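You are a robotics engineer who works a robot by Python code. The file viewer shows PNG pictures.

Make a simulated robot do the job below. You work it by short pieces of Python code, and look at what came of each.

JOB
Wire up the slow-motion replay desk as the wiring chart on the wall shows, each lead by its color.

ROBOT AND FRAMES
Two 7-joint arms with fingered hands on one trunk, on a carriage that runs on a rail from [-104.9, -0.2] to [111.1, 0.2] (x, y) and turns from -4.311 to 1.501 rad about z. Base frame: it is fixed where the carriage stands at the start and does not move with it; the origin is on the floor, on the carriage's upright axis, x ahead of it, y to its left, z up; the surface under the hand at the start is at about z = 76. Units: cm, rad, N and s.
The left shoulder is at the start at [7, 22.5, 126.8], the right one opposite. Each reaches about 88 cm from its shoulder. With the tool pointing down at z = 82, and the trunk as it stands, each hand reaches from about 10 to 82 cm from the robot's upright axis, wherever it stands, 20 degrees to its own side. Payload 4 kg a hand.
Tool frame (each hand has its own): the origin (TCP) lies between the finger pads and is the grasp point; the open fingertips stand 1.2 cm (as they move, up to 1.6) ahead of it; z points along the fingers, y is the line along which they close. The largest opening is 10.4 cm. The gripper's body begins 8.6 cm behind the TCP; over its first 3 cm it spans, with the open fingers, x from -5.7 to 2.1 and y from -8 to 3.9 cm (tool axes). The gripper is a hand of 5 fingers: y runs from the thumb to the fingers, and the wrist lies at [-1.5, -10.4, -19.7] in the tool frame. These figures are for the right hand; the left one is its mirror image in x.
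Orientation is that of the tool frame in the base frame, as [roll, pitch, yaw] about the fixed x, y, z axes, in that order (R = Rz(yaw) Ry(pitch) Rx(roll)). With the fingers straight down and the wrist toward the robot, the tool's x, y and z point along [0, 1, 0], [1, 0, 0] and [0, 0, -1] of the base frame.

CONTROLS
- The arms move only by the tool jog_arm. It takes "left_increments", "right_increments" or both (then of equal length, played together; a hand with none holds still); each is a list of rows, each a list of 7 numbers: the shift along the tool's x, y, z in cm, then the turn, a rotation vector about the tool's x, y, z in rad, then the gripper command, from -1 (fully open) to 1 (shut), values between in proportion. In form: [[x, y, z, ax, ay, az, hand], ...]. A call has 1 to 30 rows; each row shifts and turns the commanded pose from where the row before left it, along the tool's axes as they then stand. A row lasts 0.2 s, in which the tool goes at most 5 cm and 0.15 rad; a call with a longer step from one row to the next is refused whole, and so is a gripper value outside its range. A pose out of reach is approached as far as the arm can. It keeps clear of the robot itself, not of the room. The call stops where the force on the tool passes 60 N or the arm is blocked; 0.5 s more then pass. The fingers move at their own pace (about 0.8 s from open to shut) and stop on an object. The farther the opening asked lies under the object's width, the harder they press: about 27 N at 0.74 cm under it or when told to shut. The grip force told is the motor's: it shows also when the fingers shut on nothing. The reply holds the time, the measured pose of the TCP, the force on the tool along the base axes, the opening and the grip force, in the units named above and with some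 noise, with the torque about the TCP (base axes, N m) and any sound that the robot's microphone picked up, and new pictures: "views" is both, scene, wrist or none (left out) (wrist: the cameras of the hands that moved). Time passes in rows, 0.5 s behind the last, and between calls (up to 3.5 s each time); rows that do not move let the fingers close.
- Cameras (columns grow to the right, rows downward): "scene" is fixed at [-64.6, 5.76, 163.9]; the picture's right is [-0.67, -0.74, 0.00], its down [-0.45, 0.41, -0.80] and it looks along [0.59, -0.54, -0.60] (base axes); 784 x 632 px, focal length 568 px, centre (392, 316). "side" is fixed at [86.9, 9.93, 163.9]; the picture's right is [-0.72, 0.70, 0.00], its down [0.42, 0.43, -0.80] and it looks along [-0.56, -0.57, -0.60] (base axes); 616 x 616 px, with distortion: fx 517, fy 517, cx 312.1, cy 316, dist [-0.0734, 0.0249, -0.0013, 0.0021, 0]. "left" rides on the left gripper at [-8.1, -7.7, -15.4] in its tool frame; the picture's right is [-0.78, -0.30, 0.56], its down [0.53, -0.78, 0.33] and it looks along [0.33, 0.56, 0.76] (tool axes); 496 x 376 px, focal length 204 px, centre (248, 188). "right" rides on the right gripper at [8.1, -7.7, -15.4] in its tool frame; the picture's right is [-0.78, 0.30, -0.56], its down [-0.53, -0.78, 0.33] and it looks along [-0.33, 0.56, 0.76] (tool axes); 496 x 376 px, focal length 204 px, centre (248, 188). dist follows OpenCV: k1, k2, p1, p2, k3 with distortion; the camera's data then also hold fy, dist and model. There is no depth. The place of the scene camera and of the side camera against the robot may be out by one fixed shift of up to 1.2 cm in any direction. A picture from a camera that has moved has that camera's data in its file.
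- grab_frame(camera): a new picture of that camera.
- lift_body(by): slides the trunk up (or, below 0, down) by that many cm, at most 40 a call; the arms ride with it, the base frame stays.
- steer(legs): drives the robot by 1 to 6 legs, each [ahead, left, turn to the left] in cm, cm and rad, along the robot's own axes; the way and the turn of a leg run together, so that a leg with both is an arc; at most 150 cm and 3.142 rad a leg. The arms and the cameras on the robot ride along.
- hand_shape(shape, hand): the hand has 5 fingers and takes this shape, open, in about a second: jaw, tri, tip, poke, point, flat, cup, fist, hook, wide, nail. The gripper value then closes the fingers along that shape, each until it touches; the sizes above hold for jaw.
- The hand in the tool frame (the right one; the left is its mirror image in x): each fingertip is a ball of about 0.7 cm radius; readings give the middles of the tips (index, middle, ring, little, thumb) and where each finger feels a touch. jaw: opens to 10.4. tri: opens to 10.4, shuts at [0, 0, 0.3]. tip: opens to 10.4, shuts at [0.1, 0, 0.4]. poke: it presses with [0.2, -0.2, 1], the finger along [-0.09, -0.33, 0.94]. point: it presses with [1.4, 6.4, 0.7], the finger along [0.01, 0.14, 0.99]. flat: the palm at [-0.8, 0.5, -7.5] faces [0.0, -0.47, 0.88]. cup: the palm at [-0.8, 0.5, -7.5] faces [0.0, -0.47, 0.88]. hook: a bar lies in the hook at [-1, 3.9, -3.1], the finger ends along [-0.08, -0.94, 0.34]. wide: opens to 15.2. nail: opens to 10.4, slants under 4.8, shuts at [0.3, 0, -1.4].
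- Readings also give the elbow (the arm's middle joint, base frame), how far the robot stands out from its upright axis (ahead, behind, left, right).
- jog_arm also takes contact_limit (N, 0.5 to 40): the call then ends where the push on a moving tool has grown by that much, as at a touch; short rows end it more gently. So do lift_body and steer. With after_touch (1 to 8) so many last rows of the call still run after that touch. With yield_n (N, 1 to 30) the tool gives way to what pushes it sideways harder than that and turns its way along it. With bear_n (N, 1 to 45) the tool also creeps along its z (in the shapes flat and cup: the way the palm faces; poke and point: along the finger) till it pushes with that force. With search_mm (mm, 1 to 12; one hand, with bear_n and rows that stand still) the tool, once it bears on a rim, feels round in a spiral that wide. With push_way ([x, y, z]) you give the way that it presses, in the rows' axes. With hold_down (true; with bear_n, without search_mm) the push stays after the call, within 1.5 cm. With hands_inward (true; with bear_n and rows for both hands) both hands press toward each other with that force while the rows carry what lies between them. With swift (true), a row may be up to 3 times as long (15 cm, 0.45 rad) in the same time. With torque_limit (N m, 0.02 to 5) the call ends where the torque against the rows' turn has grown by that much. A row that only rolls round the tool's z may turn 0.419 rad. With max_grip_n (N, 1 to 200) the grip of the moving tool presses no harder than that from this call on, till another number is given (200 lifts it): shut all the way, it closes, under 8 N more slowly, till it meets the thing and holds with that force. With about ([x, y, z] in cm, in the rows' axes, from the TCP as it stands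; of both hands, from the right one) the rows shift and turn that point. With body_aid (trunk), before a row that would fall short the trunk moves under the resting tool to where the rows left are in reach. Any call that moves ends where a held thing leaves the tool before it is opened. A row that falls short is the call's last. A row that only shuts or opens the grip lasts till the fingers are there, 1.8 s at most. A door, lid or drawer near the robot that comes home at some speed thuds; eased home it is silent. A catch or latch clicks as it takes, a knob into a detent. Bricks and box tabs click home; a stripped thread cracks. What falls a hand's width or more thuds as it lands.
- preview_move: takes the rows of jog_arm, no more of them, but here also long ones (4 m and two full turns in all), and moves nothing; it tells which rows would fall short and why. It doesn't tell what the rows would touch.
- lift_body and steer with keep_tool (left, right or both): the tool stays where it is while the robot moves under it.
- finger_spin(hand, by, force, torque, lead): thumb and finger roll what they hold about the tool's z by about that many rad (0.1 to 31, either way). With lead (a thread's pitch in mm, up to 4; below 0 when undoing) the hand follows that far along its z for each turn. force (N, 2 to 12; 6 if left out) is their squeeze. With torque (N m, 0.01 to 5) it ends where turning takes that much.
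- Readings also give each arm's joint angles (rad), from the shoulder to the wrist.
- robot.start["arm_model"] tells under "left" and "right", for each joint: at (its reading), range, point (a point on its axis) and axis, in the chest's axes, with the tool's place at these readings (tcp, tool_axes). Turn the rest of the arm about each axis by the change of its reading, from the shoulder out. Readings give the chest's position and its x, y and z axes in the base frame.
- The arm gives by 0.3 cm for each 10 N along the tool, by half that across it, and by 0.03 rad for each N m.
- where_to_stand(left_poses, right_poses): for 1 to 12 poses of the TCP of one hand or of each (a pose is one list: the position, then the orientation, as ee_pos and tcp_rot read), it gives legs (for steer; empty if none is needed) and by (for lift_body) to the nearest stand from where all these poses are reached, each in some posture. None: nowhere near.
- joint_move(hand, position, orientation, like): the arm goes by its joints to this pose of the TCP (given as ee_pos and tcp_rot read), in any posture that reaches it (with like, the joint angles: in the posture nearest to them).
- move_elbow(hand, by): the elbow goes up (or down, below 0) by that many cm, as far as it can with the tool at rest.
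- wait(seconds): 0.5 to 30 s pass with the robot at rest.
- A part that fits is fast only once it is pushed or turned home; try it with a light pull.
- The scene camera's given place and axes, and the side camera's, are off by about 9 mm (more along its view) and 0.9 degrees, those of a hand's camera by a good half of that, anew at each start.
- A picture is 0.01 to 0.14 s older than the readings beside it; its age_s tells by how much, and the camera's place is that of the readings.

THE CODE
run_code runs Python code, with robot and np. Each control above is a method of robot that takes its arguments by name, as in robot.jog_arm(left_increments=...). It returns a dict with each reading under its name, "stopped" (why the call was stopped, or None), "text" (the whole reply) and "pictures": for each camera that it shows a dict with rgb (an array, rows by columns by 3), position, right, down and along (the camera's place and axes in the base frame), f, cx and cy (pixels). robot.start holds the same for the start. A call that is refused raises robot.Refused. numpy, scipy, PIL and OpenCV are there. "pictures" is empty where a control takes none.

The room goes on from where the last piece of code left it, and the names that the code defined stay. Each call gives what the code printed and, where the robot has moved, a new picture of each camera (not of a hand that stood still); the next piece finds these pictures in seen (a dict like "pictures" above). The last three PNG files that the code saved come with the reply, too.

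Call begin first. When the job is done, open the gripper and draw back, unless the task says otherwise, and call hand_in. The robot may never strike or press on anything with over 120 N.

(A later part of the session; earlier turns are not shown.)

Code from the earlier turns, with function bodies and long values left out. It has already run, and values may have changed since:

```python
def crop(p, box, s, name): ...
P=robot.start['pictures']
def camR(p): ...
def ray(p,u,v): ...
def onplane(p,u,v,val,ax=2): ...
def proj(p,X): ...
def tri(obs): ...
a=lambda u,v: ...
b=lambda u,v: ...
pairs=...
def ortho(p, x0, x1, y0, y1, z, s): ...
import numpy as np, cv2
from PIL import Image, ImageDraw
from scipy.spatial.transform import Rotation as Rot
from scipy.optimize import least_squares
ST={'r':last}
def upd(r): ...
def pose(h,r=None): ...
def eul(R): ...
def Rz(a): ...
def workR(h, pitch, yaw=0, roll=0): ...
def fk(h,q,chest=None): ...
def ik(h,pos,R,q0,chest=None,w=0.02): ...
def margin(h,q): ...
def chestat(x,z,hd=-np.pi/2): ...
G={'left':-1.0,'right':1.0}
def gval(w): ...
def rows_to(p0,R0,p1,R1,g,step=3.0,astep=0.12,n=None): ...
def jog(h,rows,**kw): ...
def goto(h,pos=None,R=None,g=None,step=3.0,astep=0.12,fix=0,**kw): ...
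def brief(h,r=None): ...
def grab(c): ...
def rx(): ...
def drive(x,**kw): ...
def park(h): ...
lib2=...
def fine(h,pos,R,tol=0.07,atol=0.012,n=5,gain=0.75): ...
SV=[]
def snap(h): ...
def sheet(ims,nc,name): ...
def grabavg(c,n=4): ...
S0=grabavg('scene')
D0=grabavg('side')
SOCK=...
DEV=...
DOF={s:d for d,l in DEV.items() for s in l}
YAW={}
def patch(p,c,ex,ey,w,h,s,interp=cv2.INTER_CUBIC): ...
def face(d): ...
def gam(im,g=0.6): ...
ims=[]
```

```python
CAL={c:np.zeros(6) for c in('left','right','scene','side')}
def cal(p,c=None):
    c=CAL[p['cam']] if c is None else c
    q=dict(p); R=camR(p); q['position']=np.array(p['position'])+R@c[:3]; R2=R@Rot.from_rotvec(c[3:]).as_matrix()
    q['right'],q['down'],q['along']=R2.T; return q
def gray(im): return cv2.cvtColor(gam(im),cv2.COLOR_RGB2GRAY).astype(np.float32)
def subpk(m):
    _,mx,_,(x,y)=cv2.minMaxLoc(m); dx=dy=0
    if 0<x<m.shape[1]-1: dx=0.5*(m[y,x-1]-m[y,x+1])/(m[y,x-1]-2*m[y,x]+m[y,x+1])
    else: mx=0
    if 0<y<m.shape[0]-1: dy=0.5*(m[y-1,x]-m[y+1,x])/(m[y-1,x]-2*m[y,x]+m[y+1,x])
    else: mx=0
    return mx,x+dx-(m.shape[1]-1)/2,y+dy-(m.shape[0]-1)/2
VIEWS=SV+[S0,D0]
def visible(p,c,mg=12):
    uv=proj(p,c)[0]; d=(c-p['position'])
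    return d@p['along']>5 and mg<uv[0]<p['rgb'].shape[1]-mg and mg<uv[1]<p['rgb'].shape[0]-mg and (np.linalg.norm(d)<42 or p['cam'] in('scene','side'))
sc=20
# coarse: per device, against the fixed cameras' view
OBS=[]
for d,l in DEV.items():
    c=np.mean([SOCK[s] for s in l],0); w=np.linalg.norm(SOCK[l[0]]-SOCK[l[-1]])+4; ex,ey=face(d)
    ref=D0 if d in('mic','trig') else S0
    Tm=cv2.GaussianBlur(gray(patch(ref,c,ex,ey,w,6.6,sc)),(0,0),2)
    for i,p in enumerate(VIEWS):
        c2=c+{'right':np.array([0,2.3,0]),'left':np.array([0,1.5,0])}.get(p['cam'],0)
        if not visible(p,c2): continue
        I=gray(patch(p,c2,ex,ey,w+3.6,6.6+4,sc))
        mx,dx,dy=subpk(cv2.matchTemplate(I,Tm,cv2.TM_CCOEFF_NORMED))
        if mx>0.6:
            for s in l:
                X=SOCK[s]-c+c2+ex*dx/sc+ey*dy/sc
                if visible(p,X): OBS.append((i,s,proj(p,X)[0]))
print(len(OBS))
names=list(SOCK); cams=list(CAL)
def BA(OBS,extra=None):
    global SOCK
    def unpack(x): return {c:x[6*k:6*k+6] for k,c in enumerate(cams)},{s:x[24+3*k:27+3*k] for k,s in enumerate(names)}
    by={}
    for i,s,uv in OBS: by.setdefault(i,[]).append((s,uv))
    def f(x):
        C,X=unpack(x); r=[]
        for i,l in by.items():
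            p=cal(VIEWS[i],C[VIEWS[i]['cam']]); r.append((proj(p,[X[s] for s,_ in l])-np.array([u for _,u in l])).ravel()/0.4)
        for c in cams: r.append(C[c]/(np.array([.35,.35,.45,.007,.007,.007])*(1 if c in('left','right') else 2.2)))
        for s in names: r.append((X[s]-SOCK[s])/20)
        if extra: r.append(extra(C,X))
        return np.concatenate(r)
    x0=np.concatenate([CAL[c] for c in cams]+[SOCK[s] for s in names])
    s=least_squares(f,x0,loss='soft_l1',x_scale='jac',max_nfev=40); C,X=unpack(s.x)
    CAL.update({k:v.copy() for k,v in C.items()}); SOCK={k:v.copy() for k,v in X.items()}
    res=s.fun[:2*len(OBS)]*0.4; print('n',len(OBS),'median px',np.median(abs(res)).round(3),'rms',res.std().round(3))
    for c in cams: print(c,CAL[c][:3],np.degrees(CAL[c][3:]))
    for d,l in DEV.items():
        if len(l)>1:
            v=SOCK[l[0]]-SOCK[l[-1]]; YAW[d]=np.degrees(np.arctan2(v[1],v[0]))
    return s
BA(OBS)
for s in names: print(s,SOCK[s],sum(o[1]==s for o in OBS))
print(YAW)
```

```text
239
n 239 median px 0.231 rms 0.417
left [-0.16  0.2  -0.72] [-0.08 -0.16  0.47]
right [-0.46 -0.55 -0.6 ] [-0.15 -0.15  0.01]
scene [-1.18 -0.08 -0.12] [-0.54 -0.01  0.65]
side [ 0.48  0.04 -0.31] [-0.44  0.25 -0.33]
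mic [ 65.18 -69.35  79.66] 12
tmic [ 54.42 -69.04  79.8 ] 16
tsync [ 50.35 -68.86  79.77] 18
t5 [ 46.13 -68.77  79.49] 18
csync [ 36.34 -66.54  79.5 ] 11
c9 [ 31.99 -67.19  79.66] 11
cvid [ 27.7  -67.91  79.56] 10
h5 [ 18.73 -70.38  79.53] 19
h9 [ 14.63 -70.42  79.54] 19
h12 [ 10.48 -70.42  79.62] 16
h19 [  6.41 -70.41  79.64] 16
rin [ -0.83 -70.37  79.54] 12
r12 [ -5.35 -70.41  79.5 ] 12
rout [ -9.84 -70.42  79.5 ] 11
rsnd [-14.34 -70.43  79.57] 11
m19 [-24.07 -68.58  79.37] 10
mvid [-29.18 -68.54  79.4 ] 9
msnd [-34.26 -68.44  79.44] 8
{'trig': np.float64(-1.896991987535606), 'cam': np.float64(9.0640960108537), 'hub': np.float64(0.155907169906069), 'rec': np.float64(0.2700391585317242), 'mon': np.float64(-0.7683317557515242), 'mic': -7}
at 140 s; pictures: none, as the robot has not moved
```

```python
def weight(p,c,d):
    v=p['position']-c; dist=np.linalg.norm(v); n=Rz(np.radians(YAW[d]))@np.array([0,1.,0])
    return p['f']/dist*(v@n)/dist/max(0.3,(-v/dist)@p['along'])
def meanpatch(s,w,h,dz=0):
    d=DOF[s]; ex,ey=face(d); acc=0;W=0
    for i,s2,uv in OBS:
        if s2==s and VIEWS[i]['cam'] in('left','right'):
            p=cal(VIEWS[i]); wt=weight(p,SOCK[s],d)**3
            X=SOCK[s]; 
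            acc=acc+wt*gray(patch(p,X+np.array([0,0,dz]),ex,ey,w,h,sc)); W+=wt
    return (acc/W).astype(np.float32)
def plate_off(s):
    M=meanpatch(s,3.9,3.0); 
    # symmetric centre by matching with the 180-degree turned patch
    Tm=np.ascontiguousarray(M[::-1,::-1][5:-5,5:-5]); g=cv2.GaussianBlur(M,(0,0),6)
    H=np.clip(cv2.GaussianBlur(M,(0,0),1)-cv2.morphologyEx(cv2.GaussianBlur(M,(0,0),1),cv2.MORPH_CLOSE,np.ones((17,17),np.uint8)),None,0)*-1
    H[:14]=0;H[-14:]=0;H[:,:16]=0;H[:,-16:]=0; H=np.clip(H-0.4*H.max(),0,None)
    yy,xx=np.indices(H.shape); return ((H*xx).sum()/H.sum()-(H.shape[1]-1)/2)/sc,((H*yy).sum()/H.sum()-(H.shape[0]-1)/2)/sc
for it in range(3):
    for s in names:
        dx,dy=plate_off(s); ex,ey=face(DOF[s]); SOCK[s]=SOCK[s]+ex*dx+ey*dy
    NO=[]
    for s in names:
        d=DOF[s]; ex,ey=face(d); Tm=meanpatch(s,3.9,4.8,0.7)
        for i,p0 in enumerate(VIEWS):
            p=cal(p0)
            if not visible(p,SOCK[s],22): continue
            I=gray(patch(p,SOCK[s]+[0,0,0.7],ex,ey,3.9+1.4,4.8+1.4,sc))
            mx,dx,dy=subpk(cv2.matchTemplate(I,Tm,cv2.TM_CCOEFF_NORMED))
            if mx>0.8: NO.append((i,s,proj(p,SOCK[s]+ex*dx/sc+ey*dy/sc)[0]))
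    OBS=NO; sol=BA(OBS)
for s in names: print(s,SOCK[s],sum(o[1]==s for o in OBS),np.round(plate_off(s),2))
print(YAW)
ims=[]
for s in names:
    M=meanpatch(s,4,6,0.5); im=cv2.cvtColor(cv2.resize(np.clip(M*1.4-40,0,255).astype(np.uint8),None,fx=2.5,fy=2.5,interpolation=cv2.INTER_CUBIC),cv2.COLOR_GRAY2RGB)
    cv2.circle(im,(100,175),1,(255,0,0),-1); cv2.putText(im,s,(3,290),0,.6,(255,255,0)); ims.append(im)
sheet(ims,6,'a.png')
```

```text
n 263 median px 0.195 rms 0.408
left [-0.28  0.16 -0.88] [ 0.07 -0.    0.43]
right [-0.44 -0.52 -0.63] [-0.03 -0.32  0.06]
scene [-0.78  0.16  0.09] [-0.4  -0.18  0.63]
side [ 0.46  0.04 -0.33] [-0.41  0.24 -0.31]
n 263 median px 0.189 rms 0.398
left [-0.27  0.14 -0.87] [ 0.07 -0.    0.43]
right [-0.45 -0.51 -0.63] [-0.02 -0.32  0.06]
scene [-0.8   0.15  0.09] [-0.4  -0.18  0.63]
side [ 0.46  0.04 -0.33] [-0.4   0.24 -0.31]
n 262 median px 0.19 rms 0.398
left [-0.27  0.15 -0.87] [ 0.07 -0.    0.44]
right [-0.44 -0.5  -0.62] [-0.01 -0.34  0.07]
scene [-0.78  0.15  0.1 ] [-0.39 -0.19  0.63]
side [ 0.47  0.05 -0.34] [-0.4   0.23 -0.31]
mic [ 65.7  -69.26  81.14] 10 [ 0.1  -0.15]
tmic [ 54.35 -69.13  79.66] 17 [0.01 0.  ]
tsync [ 50.3  -68.89  79.72] 18 [0.01 0.01]
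t5 [ 46.3  -68.65  79.73] 20 [0.01 0.01]
csync [ 36.08 -66.61  79.71] 16 [ 0.01 -0.  ]
c9 [ 31.94 -67.29  79.73] 12 [0.   0.01]
cvid [ 27.81 -67.86  79.79] 15 [ 0.   -0.02]
h5 [ 18.52 -70.38  79.76] 19 [-0.01 -0.  ]
h9 [ 14.53 -70.42  79.75] 18 [0.   0.01]
h12 [ 10.53 -70.46  79.76] 16 [0.   0.01]
h19 [  6.56 -70.48  79.79] 18 [-0.01 -0.  ]
rin [ -1.03 -70.46  79.74] 16 [ 0.   -0.01]
r12 [ -5.45 -70.49  79.7 ] 15 [ 0.   -0.01]
rout [ -9.84 -70.45  79.72] 12 [-0.   -0.01]
rsnd [-14.24 -70.47  79.72] 13 [-0.   -0.02]
m19 [-24.2  -68.63  79.66] 11 [0.01 0.02]
mvid [-29.18 -68.48  79.75] 8 [-0.    0.02]
msnd [-34.24 -68.41  79.68] 8 [0.01 0.02]
{'trig': np.float64(-3.3899953442656616), 'cam': np.float64(8.59397583034926), 'hub': np.float64(0.5196168426490011), 'rec': np.float64(0.07103954142504991), 'mon': np.float64(-1.2203148817660816), 'mic': -7}
at 140 s; pictures: a.png
```

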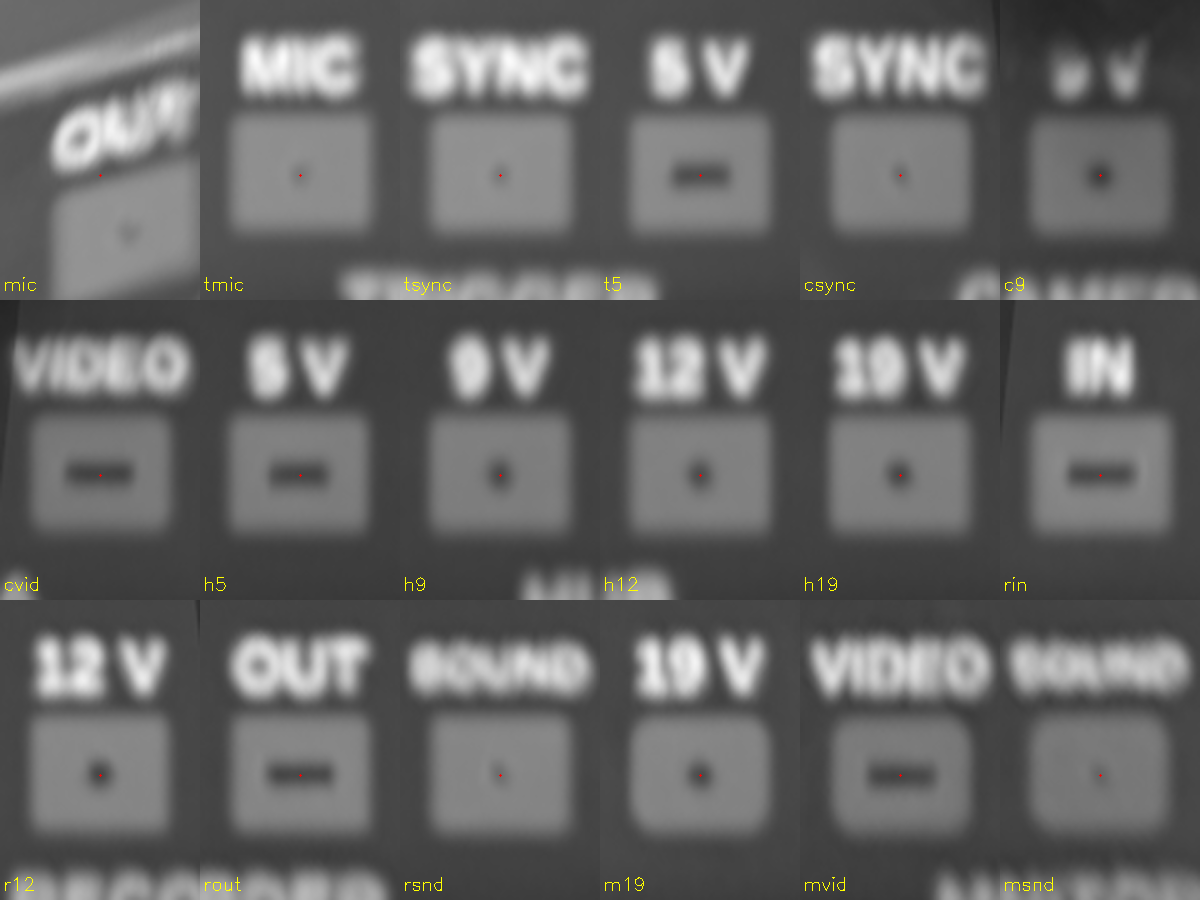

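```python
for h in('left','right'):
    A=np.array([p['tool'][1].T@(p['position']-p['tool'][0]) for p in SV if p['cam']==h]); print(h,A.mean(0),A.std(0))
    B=Rot.from_matrix([p['tool'][1].T@camR(p) for p in SV if p['cam']==h]); print(np.degrees((B.mean().inv()*B).as_rotvec().std(0)))
OBS=[o for o in OBS if o[1]!='mic']
SOCK['mic']=np.array([65.15,-69.35,79.72]); Tm=meanpatch('tmic',3.6,3.0)
for yaw in (0,3,5,7,9,11,13):
    YAW['mic']=yaw; ex,ey=face('mic'); sc_=[];ob=[]
    for i,p0 in enumerate(VIEWS):
        p=cal(p0)
        if not visible(p,SOCK['mic'],22): continue
        I=gray(patch(p,SOCK['mic'],ex,ey,5.4,4.8,sc)); mx,dx,dy=subpk(cv2.matchTemplate(I,Tm,cv2.TM_CCOEFF_NORMED))
        sc_.append(mx); ob.append((i,'mic',proj(p,SOCK['mic']+ex*dx/sc+ey*dy/sc)[0],mx))
    print(yaw,np.round(sc_,2),np.mean(sorted(sc_)[-6:]).round(4))
    if yaw==7: keep=[o[:3] for o in ob if o[3]>0.8]
YAW['mic']=7; OBS+=keep; sol=BA(OBS); print(SOCK['mic'])
ims=[]
for h in('left','right'):
    p0=grab(h); t,R=pose(h); im=cv2.resize(p0['rgb'][180:290,200:300],None,fx=7,fy=7,interpolation=cv2.INTER_CUBIC); im=gam(im,.75)
    for p,col in((p0,(255,0,0)),(cal(p0),(0,255,0))):
        for k in(0,4):
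            X=t+R@np.array(ST['r'][h+'_fingertips'][k]); uv=(proj(p,X)[0]-[200,180])*7; rad=0.7*p['f']/((X-p['position'])@p['along'])*7
            cv2.circle(im,tuple(int(v) for v in uv),int(rad),col,1)
    ims.append(im)
sheet(ims,2,'a.png')
```

```text
left [ -8.14  -7.63 -15.39] [0.06 0.1  0.09]
[0.08 0.07 0.06]
right [  8.14  -7.72 -15.29] [0.08 0.12 0.05]
[0.07 0.06 0.09]
0 [0.9  0.95 0.95 0.86 0.88 0.96 0.94 0.9  0.73 0.86 0.88 0.73 0.92] 0.9359
3 [0.95 0.97 0.97 0.92 0.93 0.98 0.97 0.94 0.84 0.93 0.94 0.84 0.94] 0.9618
5 [0.96 0.98 0.98 0.96 0.95 0.98 0.98 0.96 0.91 0.96 0.97 0.9  0.95] 0.9752
7 [0.97 0.99 0.98 0.98 0.97 0.99 0.98 0.96 0.95 0.98 0.98 0.93 0.96] 0.9836
9 [0.97 0.99 0.98 0.98 0.97 0.99 0.99 0.97 0.97 0.98 0.99 0.94 0.96] 0.986
11 [0.97 0.98 0.98 0.97 0.96 0.99 0.99 0.96 0.97 0.97 0.99 0.94 0.95] 0.9818
13 [0.96 0.98 0.97 0.93 0.95 0.98 0.99 0.96 0.96 0.95 0.98 0.92 0.94] 0.9741
n 265 median px 0.19 rms 0.403
left [-0.27  0.13 -0.88] [ 0.05 -0.01  0.44]
right [-0.46 -0.52 -0.63] [-0.02 -0.31  0.05]
scene [-0.62  0.23  0.15] [-0.36 -0.25  0.63]
side [ 0.48  0.03 -0.35] [-0.4   0.23 -0.3 ]
[ 65.22 -69.38  79.69]
at 140 s; pictures: a.png
```

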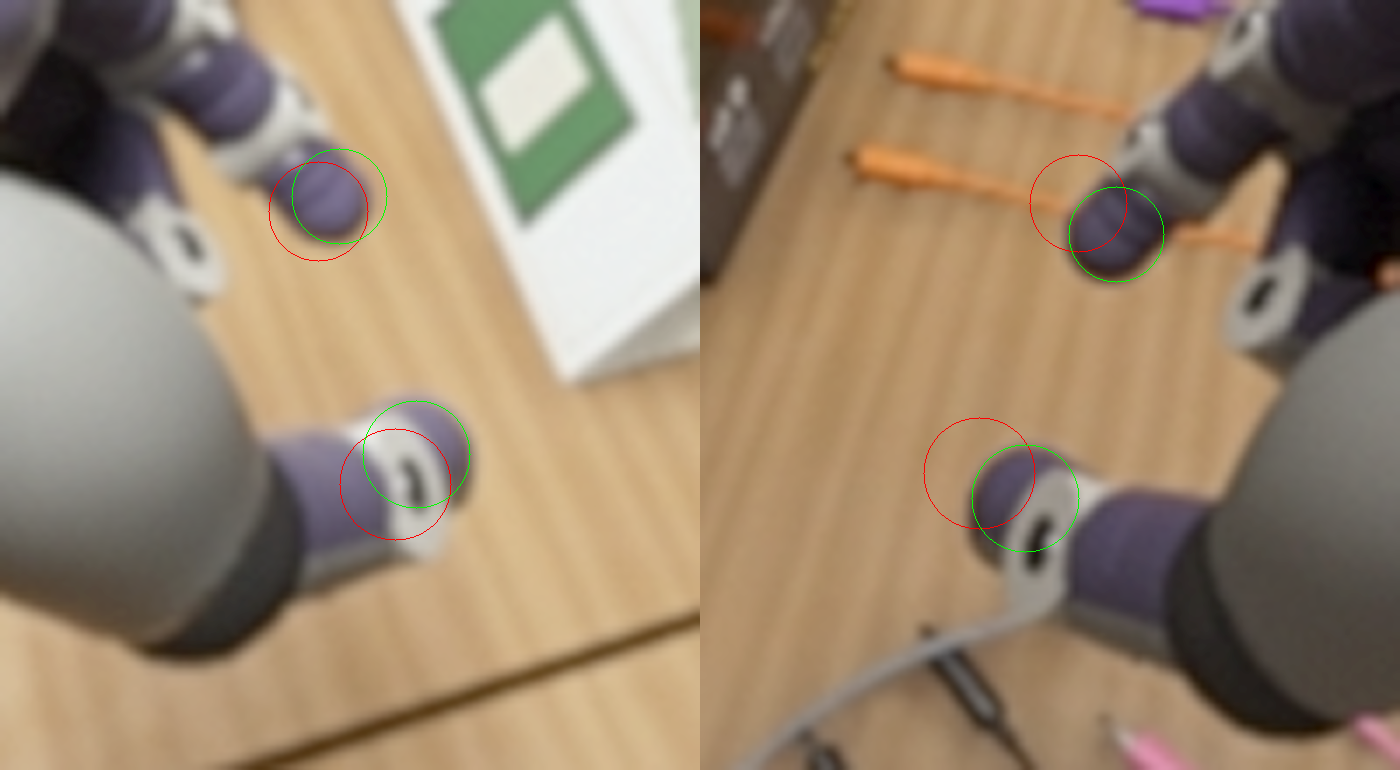

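```python
MOUNT={}
for h in('left','right'):
    MOUNT[h]=(np.mean([p['tool'][1].T@(p['position']-p['tool'][0]) for p in SV if p['cam']==h],0),Rot.from_matrix([p['tool'][1].T@camR(p) for p in SV if p['cam']==h]).mean().as_matrix())
def viatool(p):
    if p['cam'] not in MOUNT: return p
    q=dict(p); t,R=p['tool']; m,M=MOUNT[p['cam']]; q['position']=t+R@m; q['right'],q['down'],q['along']=(R@M).T; return q
import copy
CAL_a,SOCK_a=copy.deepcopy(CAL),copy.deepcopy(SOCK); VIEWS_a=VIEWS
VIEWS=[viatool(p) for p in VIEWS_a]; sol=BA(OBS)
print(np.array([SOCK[s]-SOCK_a[s] for s in names]).mean(0),np.array([SOCK[s]-SOCK_a[s] for s in names]).std(0))
CAL_b,SOCK_b=copy.deepcopy(CAL),copy.deepcopy(SOCK)
```

```text
n 265 median px 0.189 rms 0.395
left [-0.25  0.04 -0.96] [-0.06 -0.04  0.44]
right [-0.45 -0.42 -0.64] [ 0.2  -0.38  0.2 ]
scene [-0.36  0.38  0.16] [-0.28 -0.36  0.65]
side [ 0.18  0.25 -0.03] [-0.3   0.34 -0.25]
[-0.01 -0.    0.07] [0.03 0.04 0.06]
at 140 s; pictures: none, as the robot has not moved
```

```python
def avgp(p):
    if p['cam'] not in MOUNT: return p
    q=viatool(p); o=dict(p); o['position']=(q['position']+p['position'])/2
    o['right'],o['down'],o['along']=Rot.from_matrix([camR(p),camR(q)]).mean().as_matrix().T; return o
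VIEWS=[avgp(p) for p in VIEWS_a]; sol=BA(OBS); YAW['mic']=8.6
for s in names: print(s,SOCK[s],end='; ')
print(YAW)
def C(p): return cal(avgp(p))
def top(p,cx,cy,z,w=12,h=10,s=35,grid=True,g=.8):
    im=gam(patch(p,np.array([cx,cy,z],float),np.array([-1.,0,0]),np.array([0,1.,0]),w,h,s),g).copy()
    if grid:
        for x in range(int(np.ceil(cx-w/2)),int(cx+w/2)+1):
            for y in range(int(np.ceil(cy-h/2)),int(np.floor(cy+h/2))+1):
                u=int(round((cx-x)*s+im.shape[1]/2-.5)); v=int(round((y-cy)*s+im.shape[0]/2-.5)); cv2.circle(im,(u,v),1,(0,255,255),-1)
                if x%2==0 and y==int(np.ceil(cy-h/2))+1: cv2.putText(im,str(x),(u-10,v-6),0,.4,(255,255,255))
                if y%2==0 and x==int(np.floor(cx+w/2))-1: cv2.putText(im,str(y),(u-28,v+4),0,.4,(255,255,255))
    return im
def bestviews(c,n=2):
    out=[]
    for h in('right','left'):
        l=[]
        for p0 in VIEWS:
            if p0['cam']!=h: continue
            p=cal(p0); uv=proj(p,c)[0]; u=uv[0] if h=='right' else 496-uv[0]
            if 30<u<330 and 30<uv[1]<345 and not(u>225 and uv[1]<300): l.append((np.linalg.norm(c-p['position']),p))
        l.sort(key=lambda a:a[0]); out+=[p for _,p in l[:n]]
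    return out
ims=[]
for c in [(65,-61),(53,-59.5),(33,-54),(11,-57.5),(2,-65),(-29,-64)]:
    c3=np.array([*c,76.4]); v=bestviews(c3,1)
    ims+=[top(p,*c3,w=11,h=9,s=34) for p in v]+[top(cal(D0 if c[0]>10 else S0),*c3,w=11,h=9,s=34)]*(3-len(v))
sheet(ims[:9],3,'a.png'); sheet(ims[9:],3,'b.png')
```

```text
n 265 median px 0.16 rms 0.256
left [-0.25  0.05 -0.9 ] [-0.04 -0.04  0.45]
right [-0.45 -0.44 -0.63] [ 0.12 -0.39  0.13]
scene [-0.41  0.36  0.23] [-0.3  -0.34  0.63]
side [ 0.29  0.15 -0.19] [-0.35  0.29 -0.28]
mic [ 65.19 -69.35  79.77]; tmic [ 54.34 -69.07  79.78]; tsync [ 50.33 -68.86  79.8 ]; t5 [ 46.32 -68.65  79.79]; csync [ 36.11 -66.61  79.76]; c9 [ 31.97 -67.29  79.76]; cvid [ 27.83 -67.87  79.79]; h5 [ 18.53 -70.41  79.78]; h9 [ 14.55 -70.43  79.78]; h12 [ 10.56 -70.49  79.77]; h19 [  6.58 -70.51  79.81]; rin [ -1.01 -70.48  79.77]; r12 [ -5.45 -70.52  79.73]; rout [ -9.85 -70.5   79.74]; rsnd [-14.24 -70.51  79.75]; m19 [-24.19 -68.63  79.71]; mvid [-29.16 -68.49  79.77]; msnd [-34.22 -68.42  79.7 ]; {'trig': np.float64(-3.054364017547382), 'cam': np.float64(8.646002721964537), 'hub': np.float64(0.491558621861475), 'rec': np.float64(0.1427144314339765), 'mon': np.float64(-1.1645523005308036), 'mic': 8.6}
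at 140 s; pictures: a.png, b.png
```

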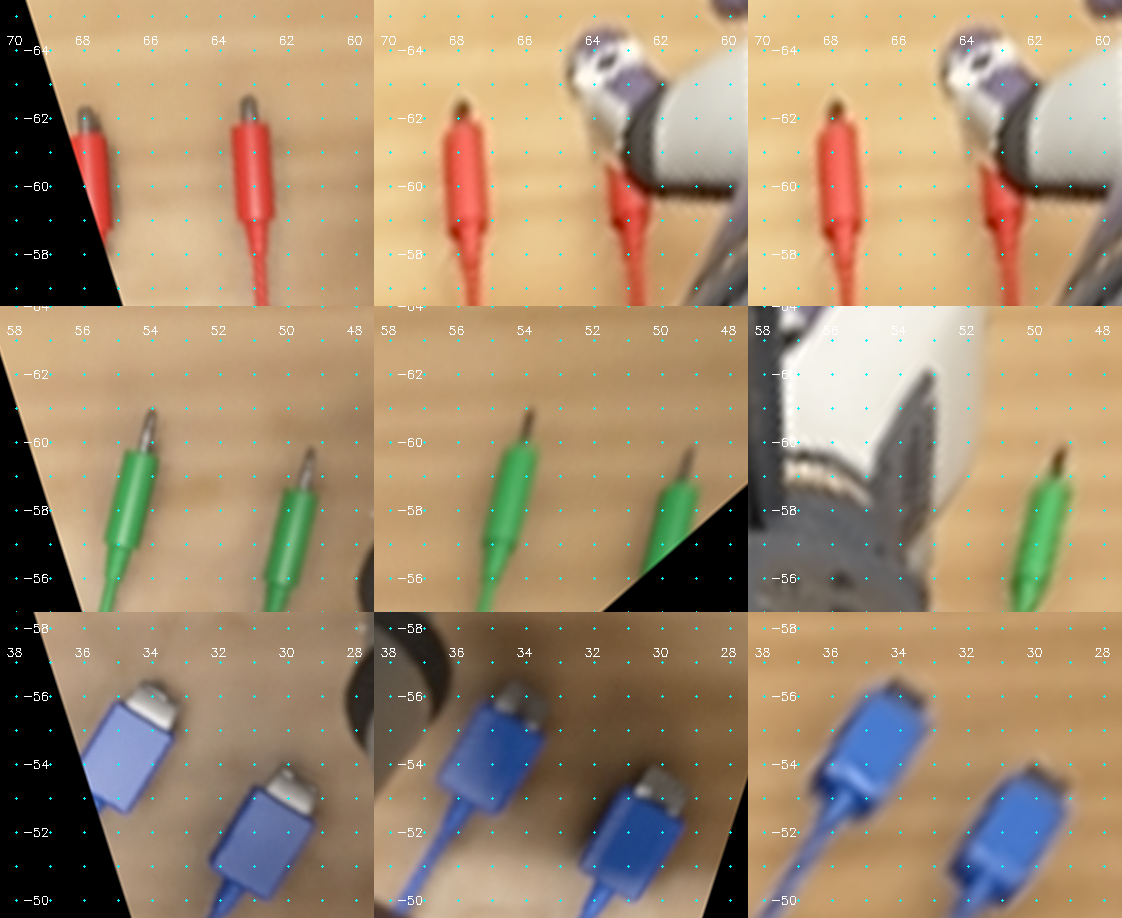

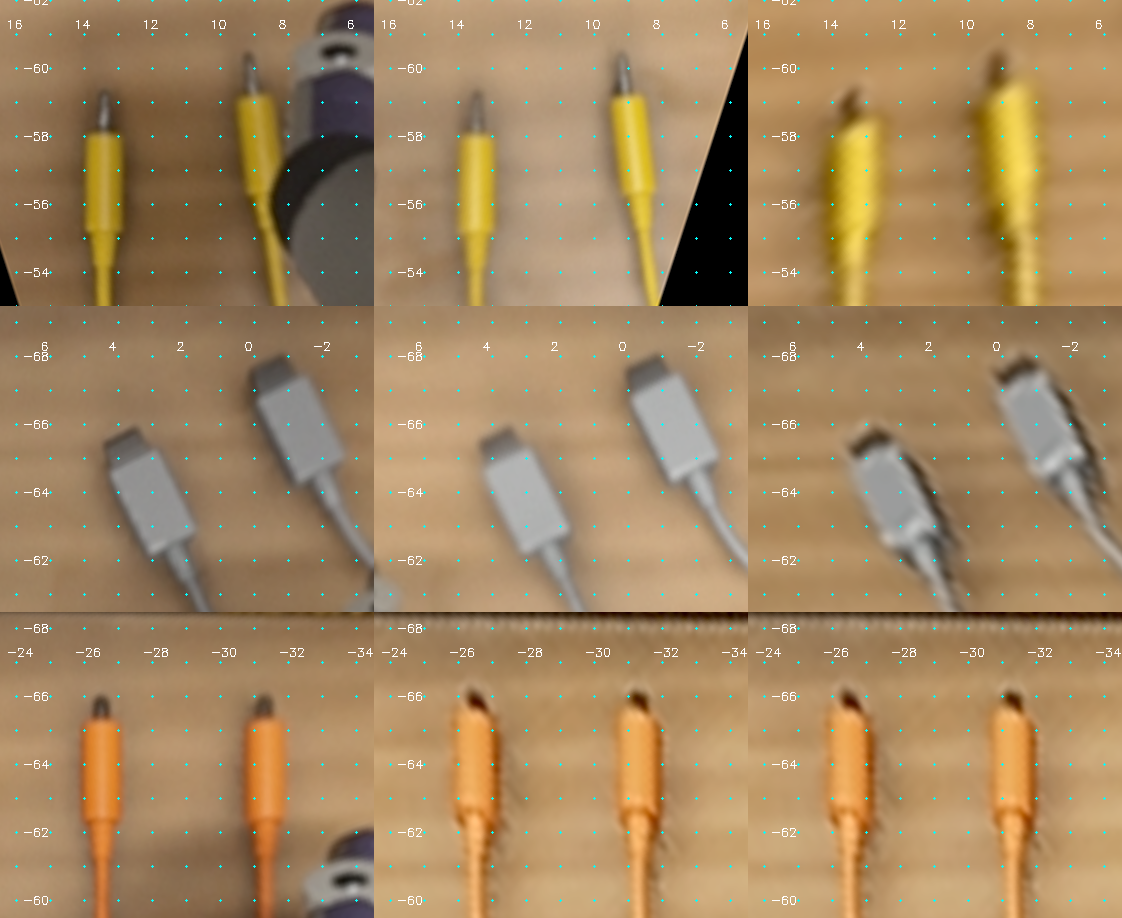

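```python
import pickle
pickle.dump(dict(CAL=CAL,SOCK=SOCK,YAW=YAW,MOUNT=MOUNT),open('cal.pkl','wb'))
def tips(h,r=None):
    r=r or ST['r']; t,R=pose(h,r); return t+np.array(r[h+'_fingertips'])@R.T
def touch(h,d,lim=3,step=0.25,**kw):
    p,R=pose(h); d=np.array(d,float)
    return jog(h,rows_to(p,R,p+d,R,G[h],step),contact_limit=lim,**kw)
drive(54)
goto('right',[21,-56,84],workR('right',40))
for pit in (30,40,50):
    goto('right',[21,-56,79.5],workR('right',pit))
    r=touch('right',[0,0,-3.5],2.5); brief('right'); print('tips',tips('right')[[0,4]].tolist())
    if pit==40: T40=[grab(c) for c in('scene','side','right')]
    goto('right',[21,-56,80],None)
print(r['text'])
p=cal(T40[0]); u,v=proj(p,[21,-54,78])[0]; a=np.array(crop(p,(u-60,v-50,u+60,v+50),6,'a.png'))
```

```text
goto off by 0.41 0.004
STOPPED: stopped in row 11 (right hand): the force on the tool changed by as much as was asked; the commanded pose now lies on the row's line, as far along as the tool got
ee_pos: [20.69, -55.96, 77.25] | tcp_rot: [-3.136, -0.52, -1.568] | wrist_force: [-0.2, -0.1, 0.5] | moment: [0.0, 0.01, 0.03] | gripper_width: 2.48 | grip_force: 0.0 | joint angles: [0.264, 0.461, -0.585, 1.527, -0.276, -1.456, 2.304] | stopped in row 11 (right hand): the force on the tool changed by as much as was asked; the commanded pose now lies on the row's line, as far along as the tool got
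tips [[18.672326040886524, -56.06334791197288, 76.87809812610556], [22.80208847712843, -56.135715147526476, 77.03342102661829]]
STOPPED: stopped in row 11 (right hand): the force on the tool changed by as much as was asked; the commanded pose now lies on the row's line, as far along as the tool got
ee_pos: [21.06, -56.08, 77.25] | tcp_rot: [3.136, -0.703, -1.57] | wrist_force: [-0.1, -0.1, 1.3] | moment: [-0.03, -0.01, -0.03] | gripper_width: 2.49 | grip_force: 0.1 | touch: [-, -, -, -, [-0.46, -2.29, 1.18]] | joint angles: [0.19, 0.459, -0.592, 1.541, -0.438, -1.344, 2.489] | stopped in row 11 (right hand): the force on the tool changed by as much as was asked; the commanded pose now lies on the row's line, as far along as the tool got
tips [[19.038137655261753, -56.230755532295554, 76.91932579717817], [23.148542634945926, -56.32678188992715, 77.06509905133531]]
STOPPED: stopped in row 11 (right hand): the force on the tool changed by as much as was asked; the commanded pose now lies on the row's line, as far along as the tool got
ee_pos: [20.96, -56.04, 77.31] | tcp_rot: [-3.139, -0.866, -1.575] | wrist_force: [0.2, -0.6, 0.6] | moment: [0.06, 0.02, -0.01] | gripper_width: 2.49 | grip_force: 0.1 | touch: [-, -, -, [-5.11, 1.56, -4.0], -] | joint angles: [0.131, 0.459, -0.592, 1.529, -0.593, -1.237, 2.676] | stopped in row 11 (right hand): the force on the tool changed by as much as was asked; the commanded pose now lies on the row's line, as far along as the tool got
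tips [[18.940060802603963, -56.2449389169123, 76.99719706018348], [23.079911745860844, -56.25495097788081, 77.08224955133016]]
clock: 156.6
left_ee_pos: [94.3, -50.26, 106.03]
left_tcp_rot: [3.14, 0.698, 1.568]
left_wrist_force: [-0.3, 0.3, -0.6]
left_moment: [-0.03, 0.01, 0.0]
left_gripper_width: 2.47
left_grip_force: 0.1
left_shape: tip
left_fingertips: [[-0.13, 1.9, 0.42], [0.93, -0.31, -4.72], [2.52, -0.65, -5.47], [3.61, -0.73, -6.13], [0.03, -2.07, 0.29]]
left_joint angles: [0.23, 0.871, -0.18, 2.288, 0.094, -1.897, 2.128]
left_elbow: [101.89, -14.47, 105.49]
right_ee_pos: [20.96, -56.04, 77.31]
right_tcp_rot: [-3.139, -0.866, -1.575]
right_wrist_force: [0.2, -0.6, 0.6]
right_moment: [0.06, 0.02, -0.01]
right_gripper_width: 2.49
right_grip_force: 0.1
right_shape: tip
right_fingertips: [[-0.1, 2.02, 0.36], [-0.79, -0.41, -4.7], [-2.55, -0.67, -5.57], [-3.6, -0.85, -6.18], [-0.04, -2.12, 0.31]]
right_touch: [-, -, -, [-5.11, 1.56, -4.0], -]
right_joint angles: [0.131, 0.459, -0.592, 1.529, -0.593, -1.237, 2.676]
right_elbow: [16.81, -12.35, 96.15]
right joints allow a turn about the tool's z of: [2.443, -3.84]
trunk travel left (down, up): [-76.2, 17.8]
robot x, y, heading: [53.91, 0.52, -1.582]
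stands out: [57.9, 22.8, 79.5, 180.7]
chest position: [53.68, 0.18, 126.7]
chest axes: [[-0.0075, -1.0, 0.0001], [1.0, -0.0075, -0.0001], [0.0001, 0.0001, 1.0]]
stopped in row 11 (right hand): the force on the tool changed by as much as was asked; the commanded pose now lies on the row's line, as far along as the tool got
at 157 s; pictures: scene, right, left, side, a.png
```

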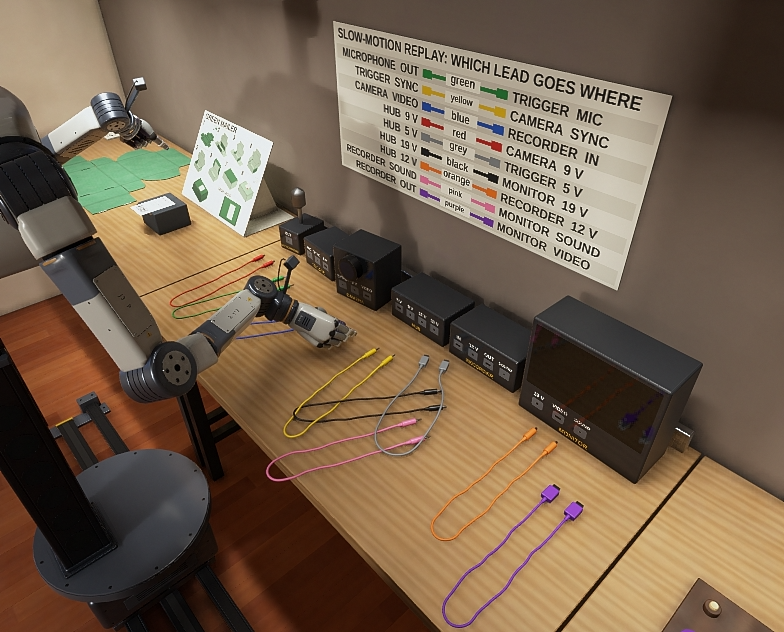

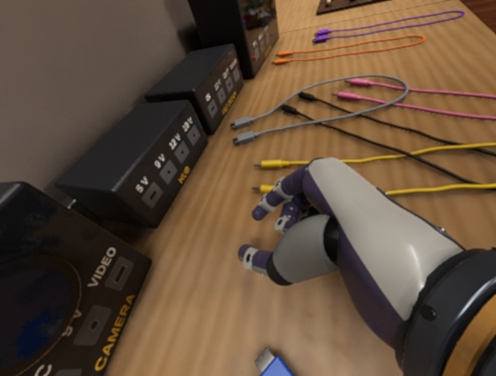

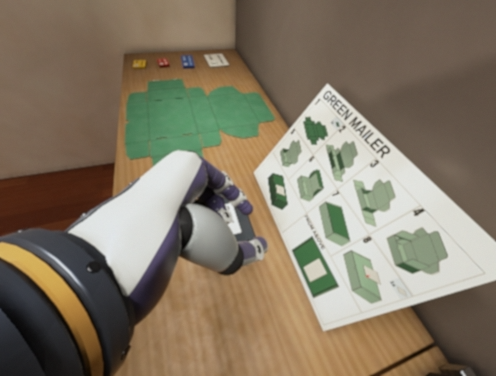

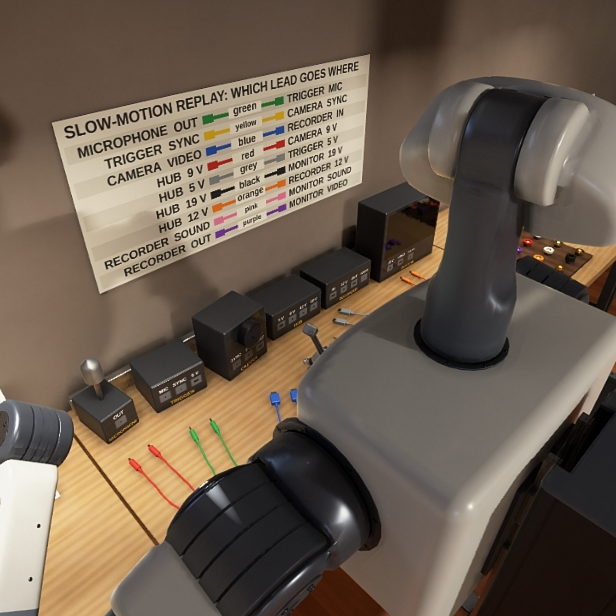

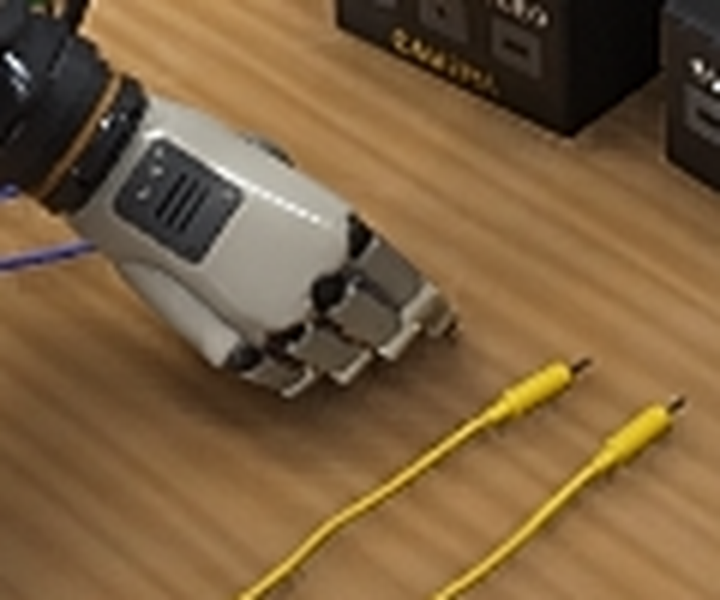

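```python
lib3=r'''
TZ=76.0
PT={'jack':dict(w=1.0,t=1.0,L=2.8,pw=.35,pt=.35,pl=1.3,rnd=True),'barrel':dict(w=1.1,t=1.1,L=2.8,pw=.55,pt=.55,pl=.9,rnd=True),
    'usb':dict(w=1.5,t=.8,L=2.8,pw=1.2,pt=.45,pl=.9,rnd=False),'hdmi':dict(w=2.0,t=1.0,L=2.8,pw=1.4,pt=.45,pl=.8,rnd=False)}
TYPE={'green':'jack','yellow':'jack','pink':'jack','red':'barrel','black':'barrel','orange':'barrel','grey':'usb','blue':'hdmi','purple':'hdmi'}
def plugR(yaw,pitch=0,roll=0):
    # columns: side (toward +x at yaw 0), forward, up ; pitch>0 tip up
    B=np.array([[1.,0,0],[0,-1,0],[0,0,1]]).T
    return Rz(np.radians(yaw))@Rot.from_rotvec([-np.radians(pitch),0,0]).as_matrix()@Rot.from_rotvec([0,-np.radians(roll),0]).as_matrix()@B
def plugang(Q):
    a=Q[:,1]; return np.degrees([np.arctan2(a[0],-a[1]),np.arcsin(a[2]),np.arcsin(Q[2,0])])
def prism(w,t,a0,a1,rnd):
    if rnd: an=np.linspace(0,2*np.pi,20,endpoint=False); c=np.c_[w/2*np.cos(an),t/2*np.sin(an)]
    else: c=np.array([[1,1],[1,-1],[-1,-1],[-1,1]])*[w/2,t/2]
    return np.vstack([np.c_[c[:,0],np.full(len(c),a),c[:,1]] for a in(a0,a1)])
def plugparts(ty):
    k=PT[ty]; return [prism(k['w'],k['t'],-k['L'],0,k['rnd']),prism(k['pw'],k['pt'],0,k['pl'],k['rnd']),prism(.6,.6,-k['L']-1.1,-k['L'],True)]
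class Zoom:
    def __init__(s,p,X,half=4.0,size=520,g=.75):
        s.p=p; X=np.array(X,float); uv=proj(p,X)[0]; r=half*p['f']/((X-p['position'])@p['along']); s.o=uv-r; s.k=size/(2*r)
        M=np.array([[1/s.k,0,s.o[0]+.5/s.k-.5],[0,1/s.k,s.o[1]+.5/s.k-.5]])
        s.im=gam(cv2.warpAffine(p['rgb'],M,(size,size),flags=cv2.INTER_CUBIC|cv2.WARP_INVERSE_MAP),g).copy(); cv2.putText(s.im,p['cam'],(3,14),0,.5,(255,255,0))
    def px(s,X): return (proj(s.p,X)-s.o)*s.k
    def uv(s,u,v): return (s.p,s.o[0]+u/s.k,s.o[1]+v/s.k)
    def hull(s,X,col):
        H=cv2.convexHull(s.px(X).astype(np.float32))[:,0]
        for a,b in zip(H,np.roll(H,1,0)):
            cv2.line(s.im,tuple(int(v) for v in a),tuple(int(v) for v in b),col,1)
        return s
    def plug(s,ty,o,Q,col=(0,255,255)):
        for P_ in plugparts(ty)[:2]: s.hull(o+P_@Q.T,col)
        return s
    def dot(s,X,col=(255,0,0)):
        for q in s.px(X): cv2.circle(s.im,tuple(int(v) for v in q),2,col,-1)
        return s
    def sock(s,n,col=(255,0,255)):
        ex,ey=face(DOF[n]); c=SOCK[n]; s.hull(np.array([c+a*1.4*ex+b*1.2*ey for a in(-1,1) for b in(-1,1)]),col); return s.dot(c,col)
PIN=np.array([0,0,0.5])
def look(h,n=2):
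    r=upd(robot.wait(seconds=0.5)); ps=[grab(h) for i in range(n)]; p=ps[0]; p['rgb']=np.mean([q['rgb'] for q in ps],0).round().astype(np.uint8); p['tool']=pose(h); return C(p)
def graspose(h,o,yaw,pit,back=1.6,z=None):
    R=workR(h,pit,yaw); c=np.array(o,float)-plugR(yaw)[:,1]*back; t=c-R@PIN
    if z is not None: t[2]=z
    return t,R
'''
exec(lib3)
park('right'); drive(22)
o=np.array([54.25,-59.75,76.45]); yaw=-12
t,R=graspose('left',o,yaw,38,z=84)
goto('left',t+[0,2,8],R); goto('left',t-[0,0,3.5],R); brief('left')
p=look('left')
sheet([top(p,54.5,-58.5,76.45,9,9,58),Zoom(p,o,4.5).plug('jack',o,plugR(yaw)).im],2,'a.png')
```

```text
goto off by 0.51 0.004
ee_pos: [54.47, -57.55, 80.85] | tcp_rot: [-3.138, 0.664, 1.366] | wrist_force: [-0.2, 1.2, -0.7] | moment: [-0.01, 0.03, -0.01] | gripper_width: 2.47 | grip_force: 0.1 | joint angles: [0.173, 0.609, -0.539, 1.676, -0.253, -1.237, 2.283]
at 167 s; pictures: scene, right, left, side, a.png
```

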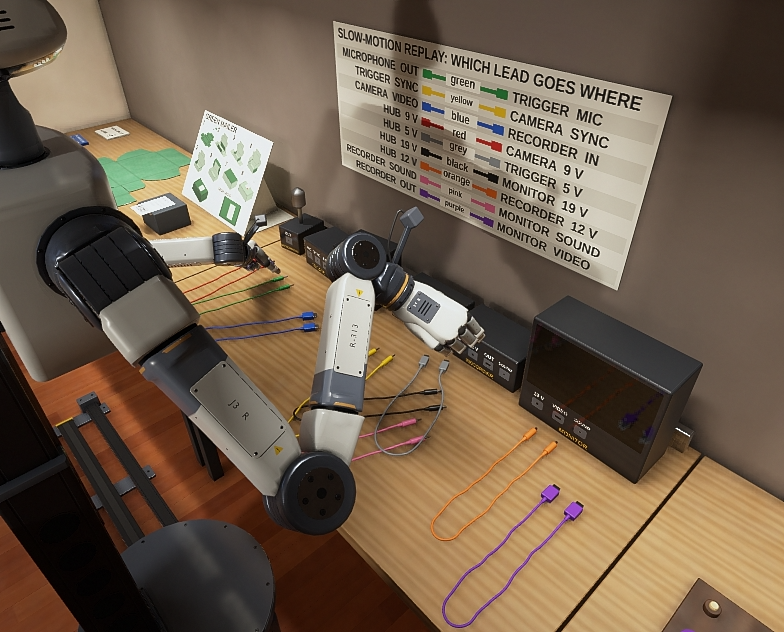

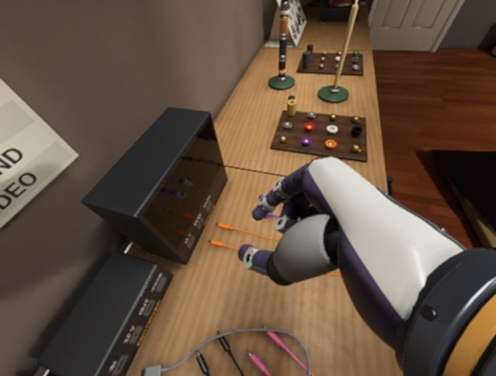

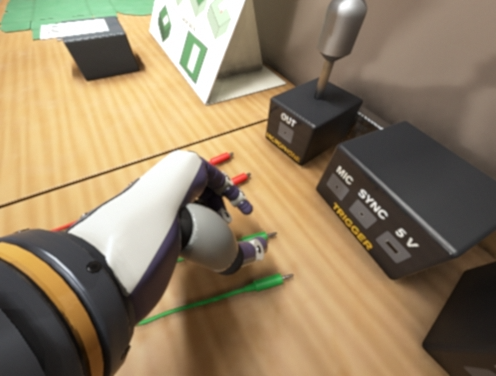

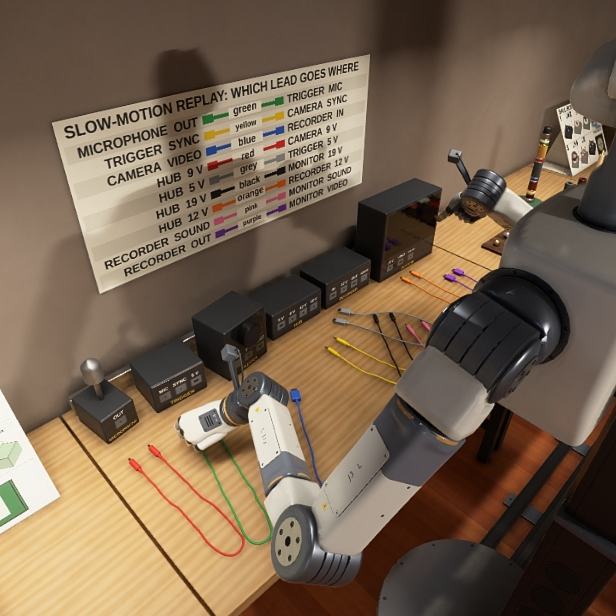

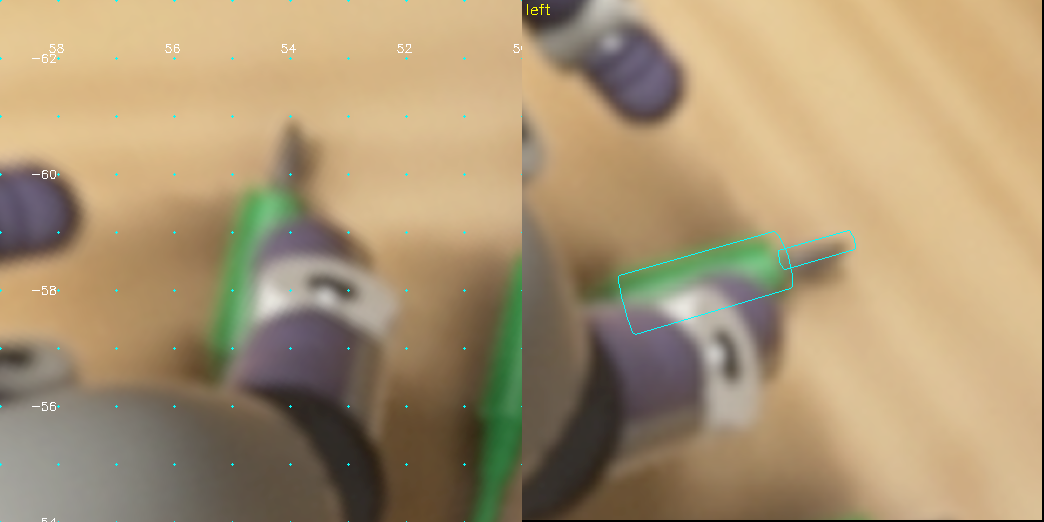

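```python
h='left'
t,R=graspose(h,o,yaw,38,z=77.9)
jog(h,[[0,0,0,0,0,0,gval(2.2)]])
goto(h,t,R); print(fine(h,t,R))
r=touch(h,[0,0,-1.2],2,step=0.15); brief(h); print(r[h+'_fingertips'])
p1=look(h)
down=[float(v) for v in pose(h)[1].T@np.array([0,0,-1.])]
r=jog(h,[[0,0,0,0,0,0,1.0]]+[[0,0,0,0,0,0,1.0]]*2,bear_n=2,push_way=down,max_grip_n=15); brief(h); print(r[h+'_fingertips'])
p=look(h); brief(h)
sheet([Zoom(p1,o,4).plug('jack',o,plugR(yaw)).im,Zoom(p,o,4).plug('jack',o,plugR(yaw)).im],2,'a.png')
```

```text
[-0.1   0.   -0.03]
STOPPED: stopped in row 7 (left hand): the force on the tool changed by as much as was asked; the commanded pose now lies on the row's line, as far along as the tool got
ee_pos: [54.62, -57.94, 77.22] | tcp_rot: [3.138, 0.665, 1.351] | wrist_force: [-0.9, -0.8, -0.2] | moment: [-0.01, -0.01, 0.04] | gripper_width: 2.2 | grip_force: 0.1 | touch: [-, -, -, -, [0.52, -2.1, 1.24]] | joint angles: [0.169, 0.564, -0.552, 1.553, -0.318, -1.138, 2.323] | stopped in row 7 (left hand): the force on the tool changed by as much as was asked; the commanded pose now lies on the row's line, as far along as the tool got
[[-0.12, 1.83, 0.42], [0.93, -0.31, -4.72], [2.52, -0.65, -5.47], [3.61, -0.73, -6.13], [0.03, -1.87, 0.31]]
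ee_pos: [54.62, -57.91, 77.23] | tcp_rot: [3.138, 0.667, 1.353] | wrist_force: [-0.6, -0.4, 3.3] | mean force: [0.06, -0.09, 2.43] | moment: [-0.04, -0.01, -0.01] | gripper_width: 0.64 | grip_force: 5.5 | touch: [[-0.09, 0.46, 0.58], -, -, -, [0.09, -0.36, 0.47]] | joint angles: [0.169, 0.562, -0.552, 1.553, -0.321, -1.138, 2.323]
[[-0.22, 0.92, 0.36], [0.83, -0.27, -5.28], [2.51, -0.69, -5.94], [3.67, -0.62, -6.57], [-0.13, -0.99, 0.35]]
ee_pos: [54.62, -57.91, 77.23] | tcp_rot: [3.138, 0.667, 1.353] | wrist_force: [0.7, -0.8, 2.2] | mean force: [0.18, -0.39, 2.91] | moment: [0.02, -0.03, 0.01] | gripper_width: 0.65 | grip_force: 4.7 | touch: [[0.0, 0.5, 0.61], -, -, -, [0.16, -0.34, 0.62]] | joint angles: [0.169, 0.562, -0.552, 1.553, -0.321, -1.138, 2.323]
at 175 s; pictures: scene, left, side, a.png
```

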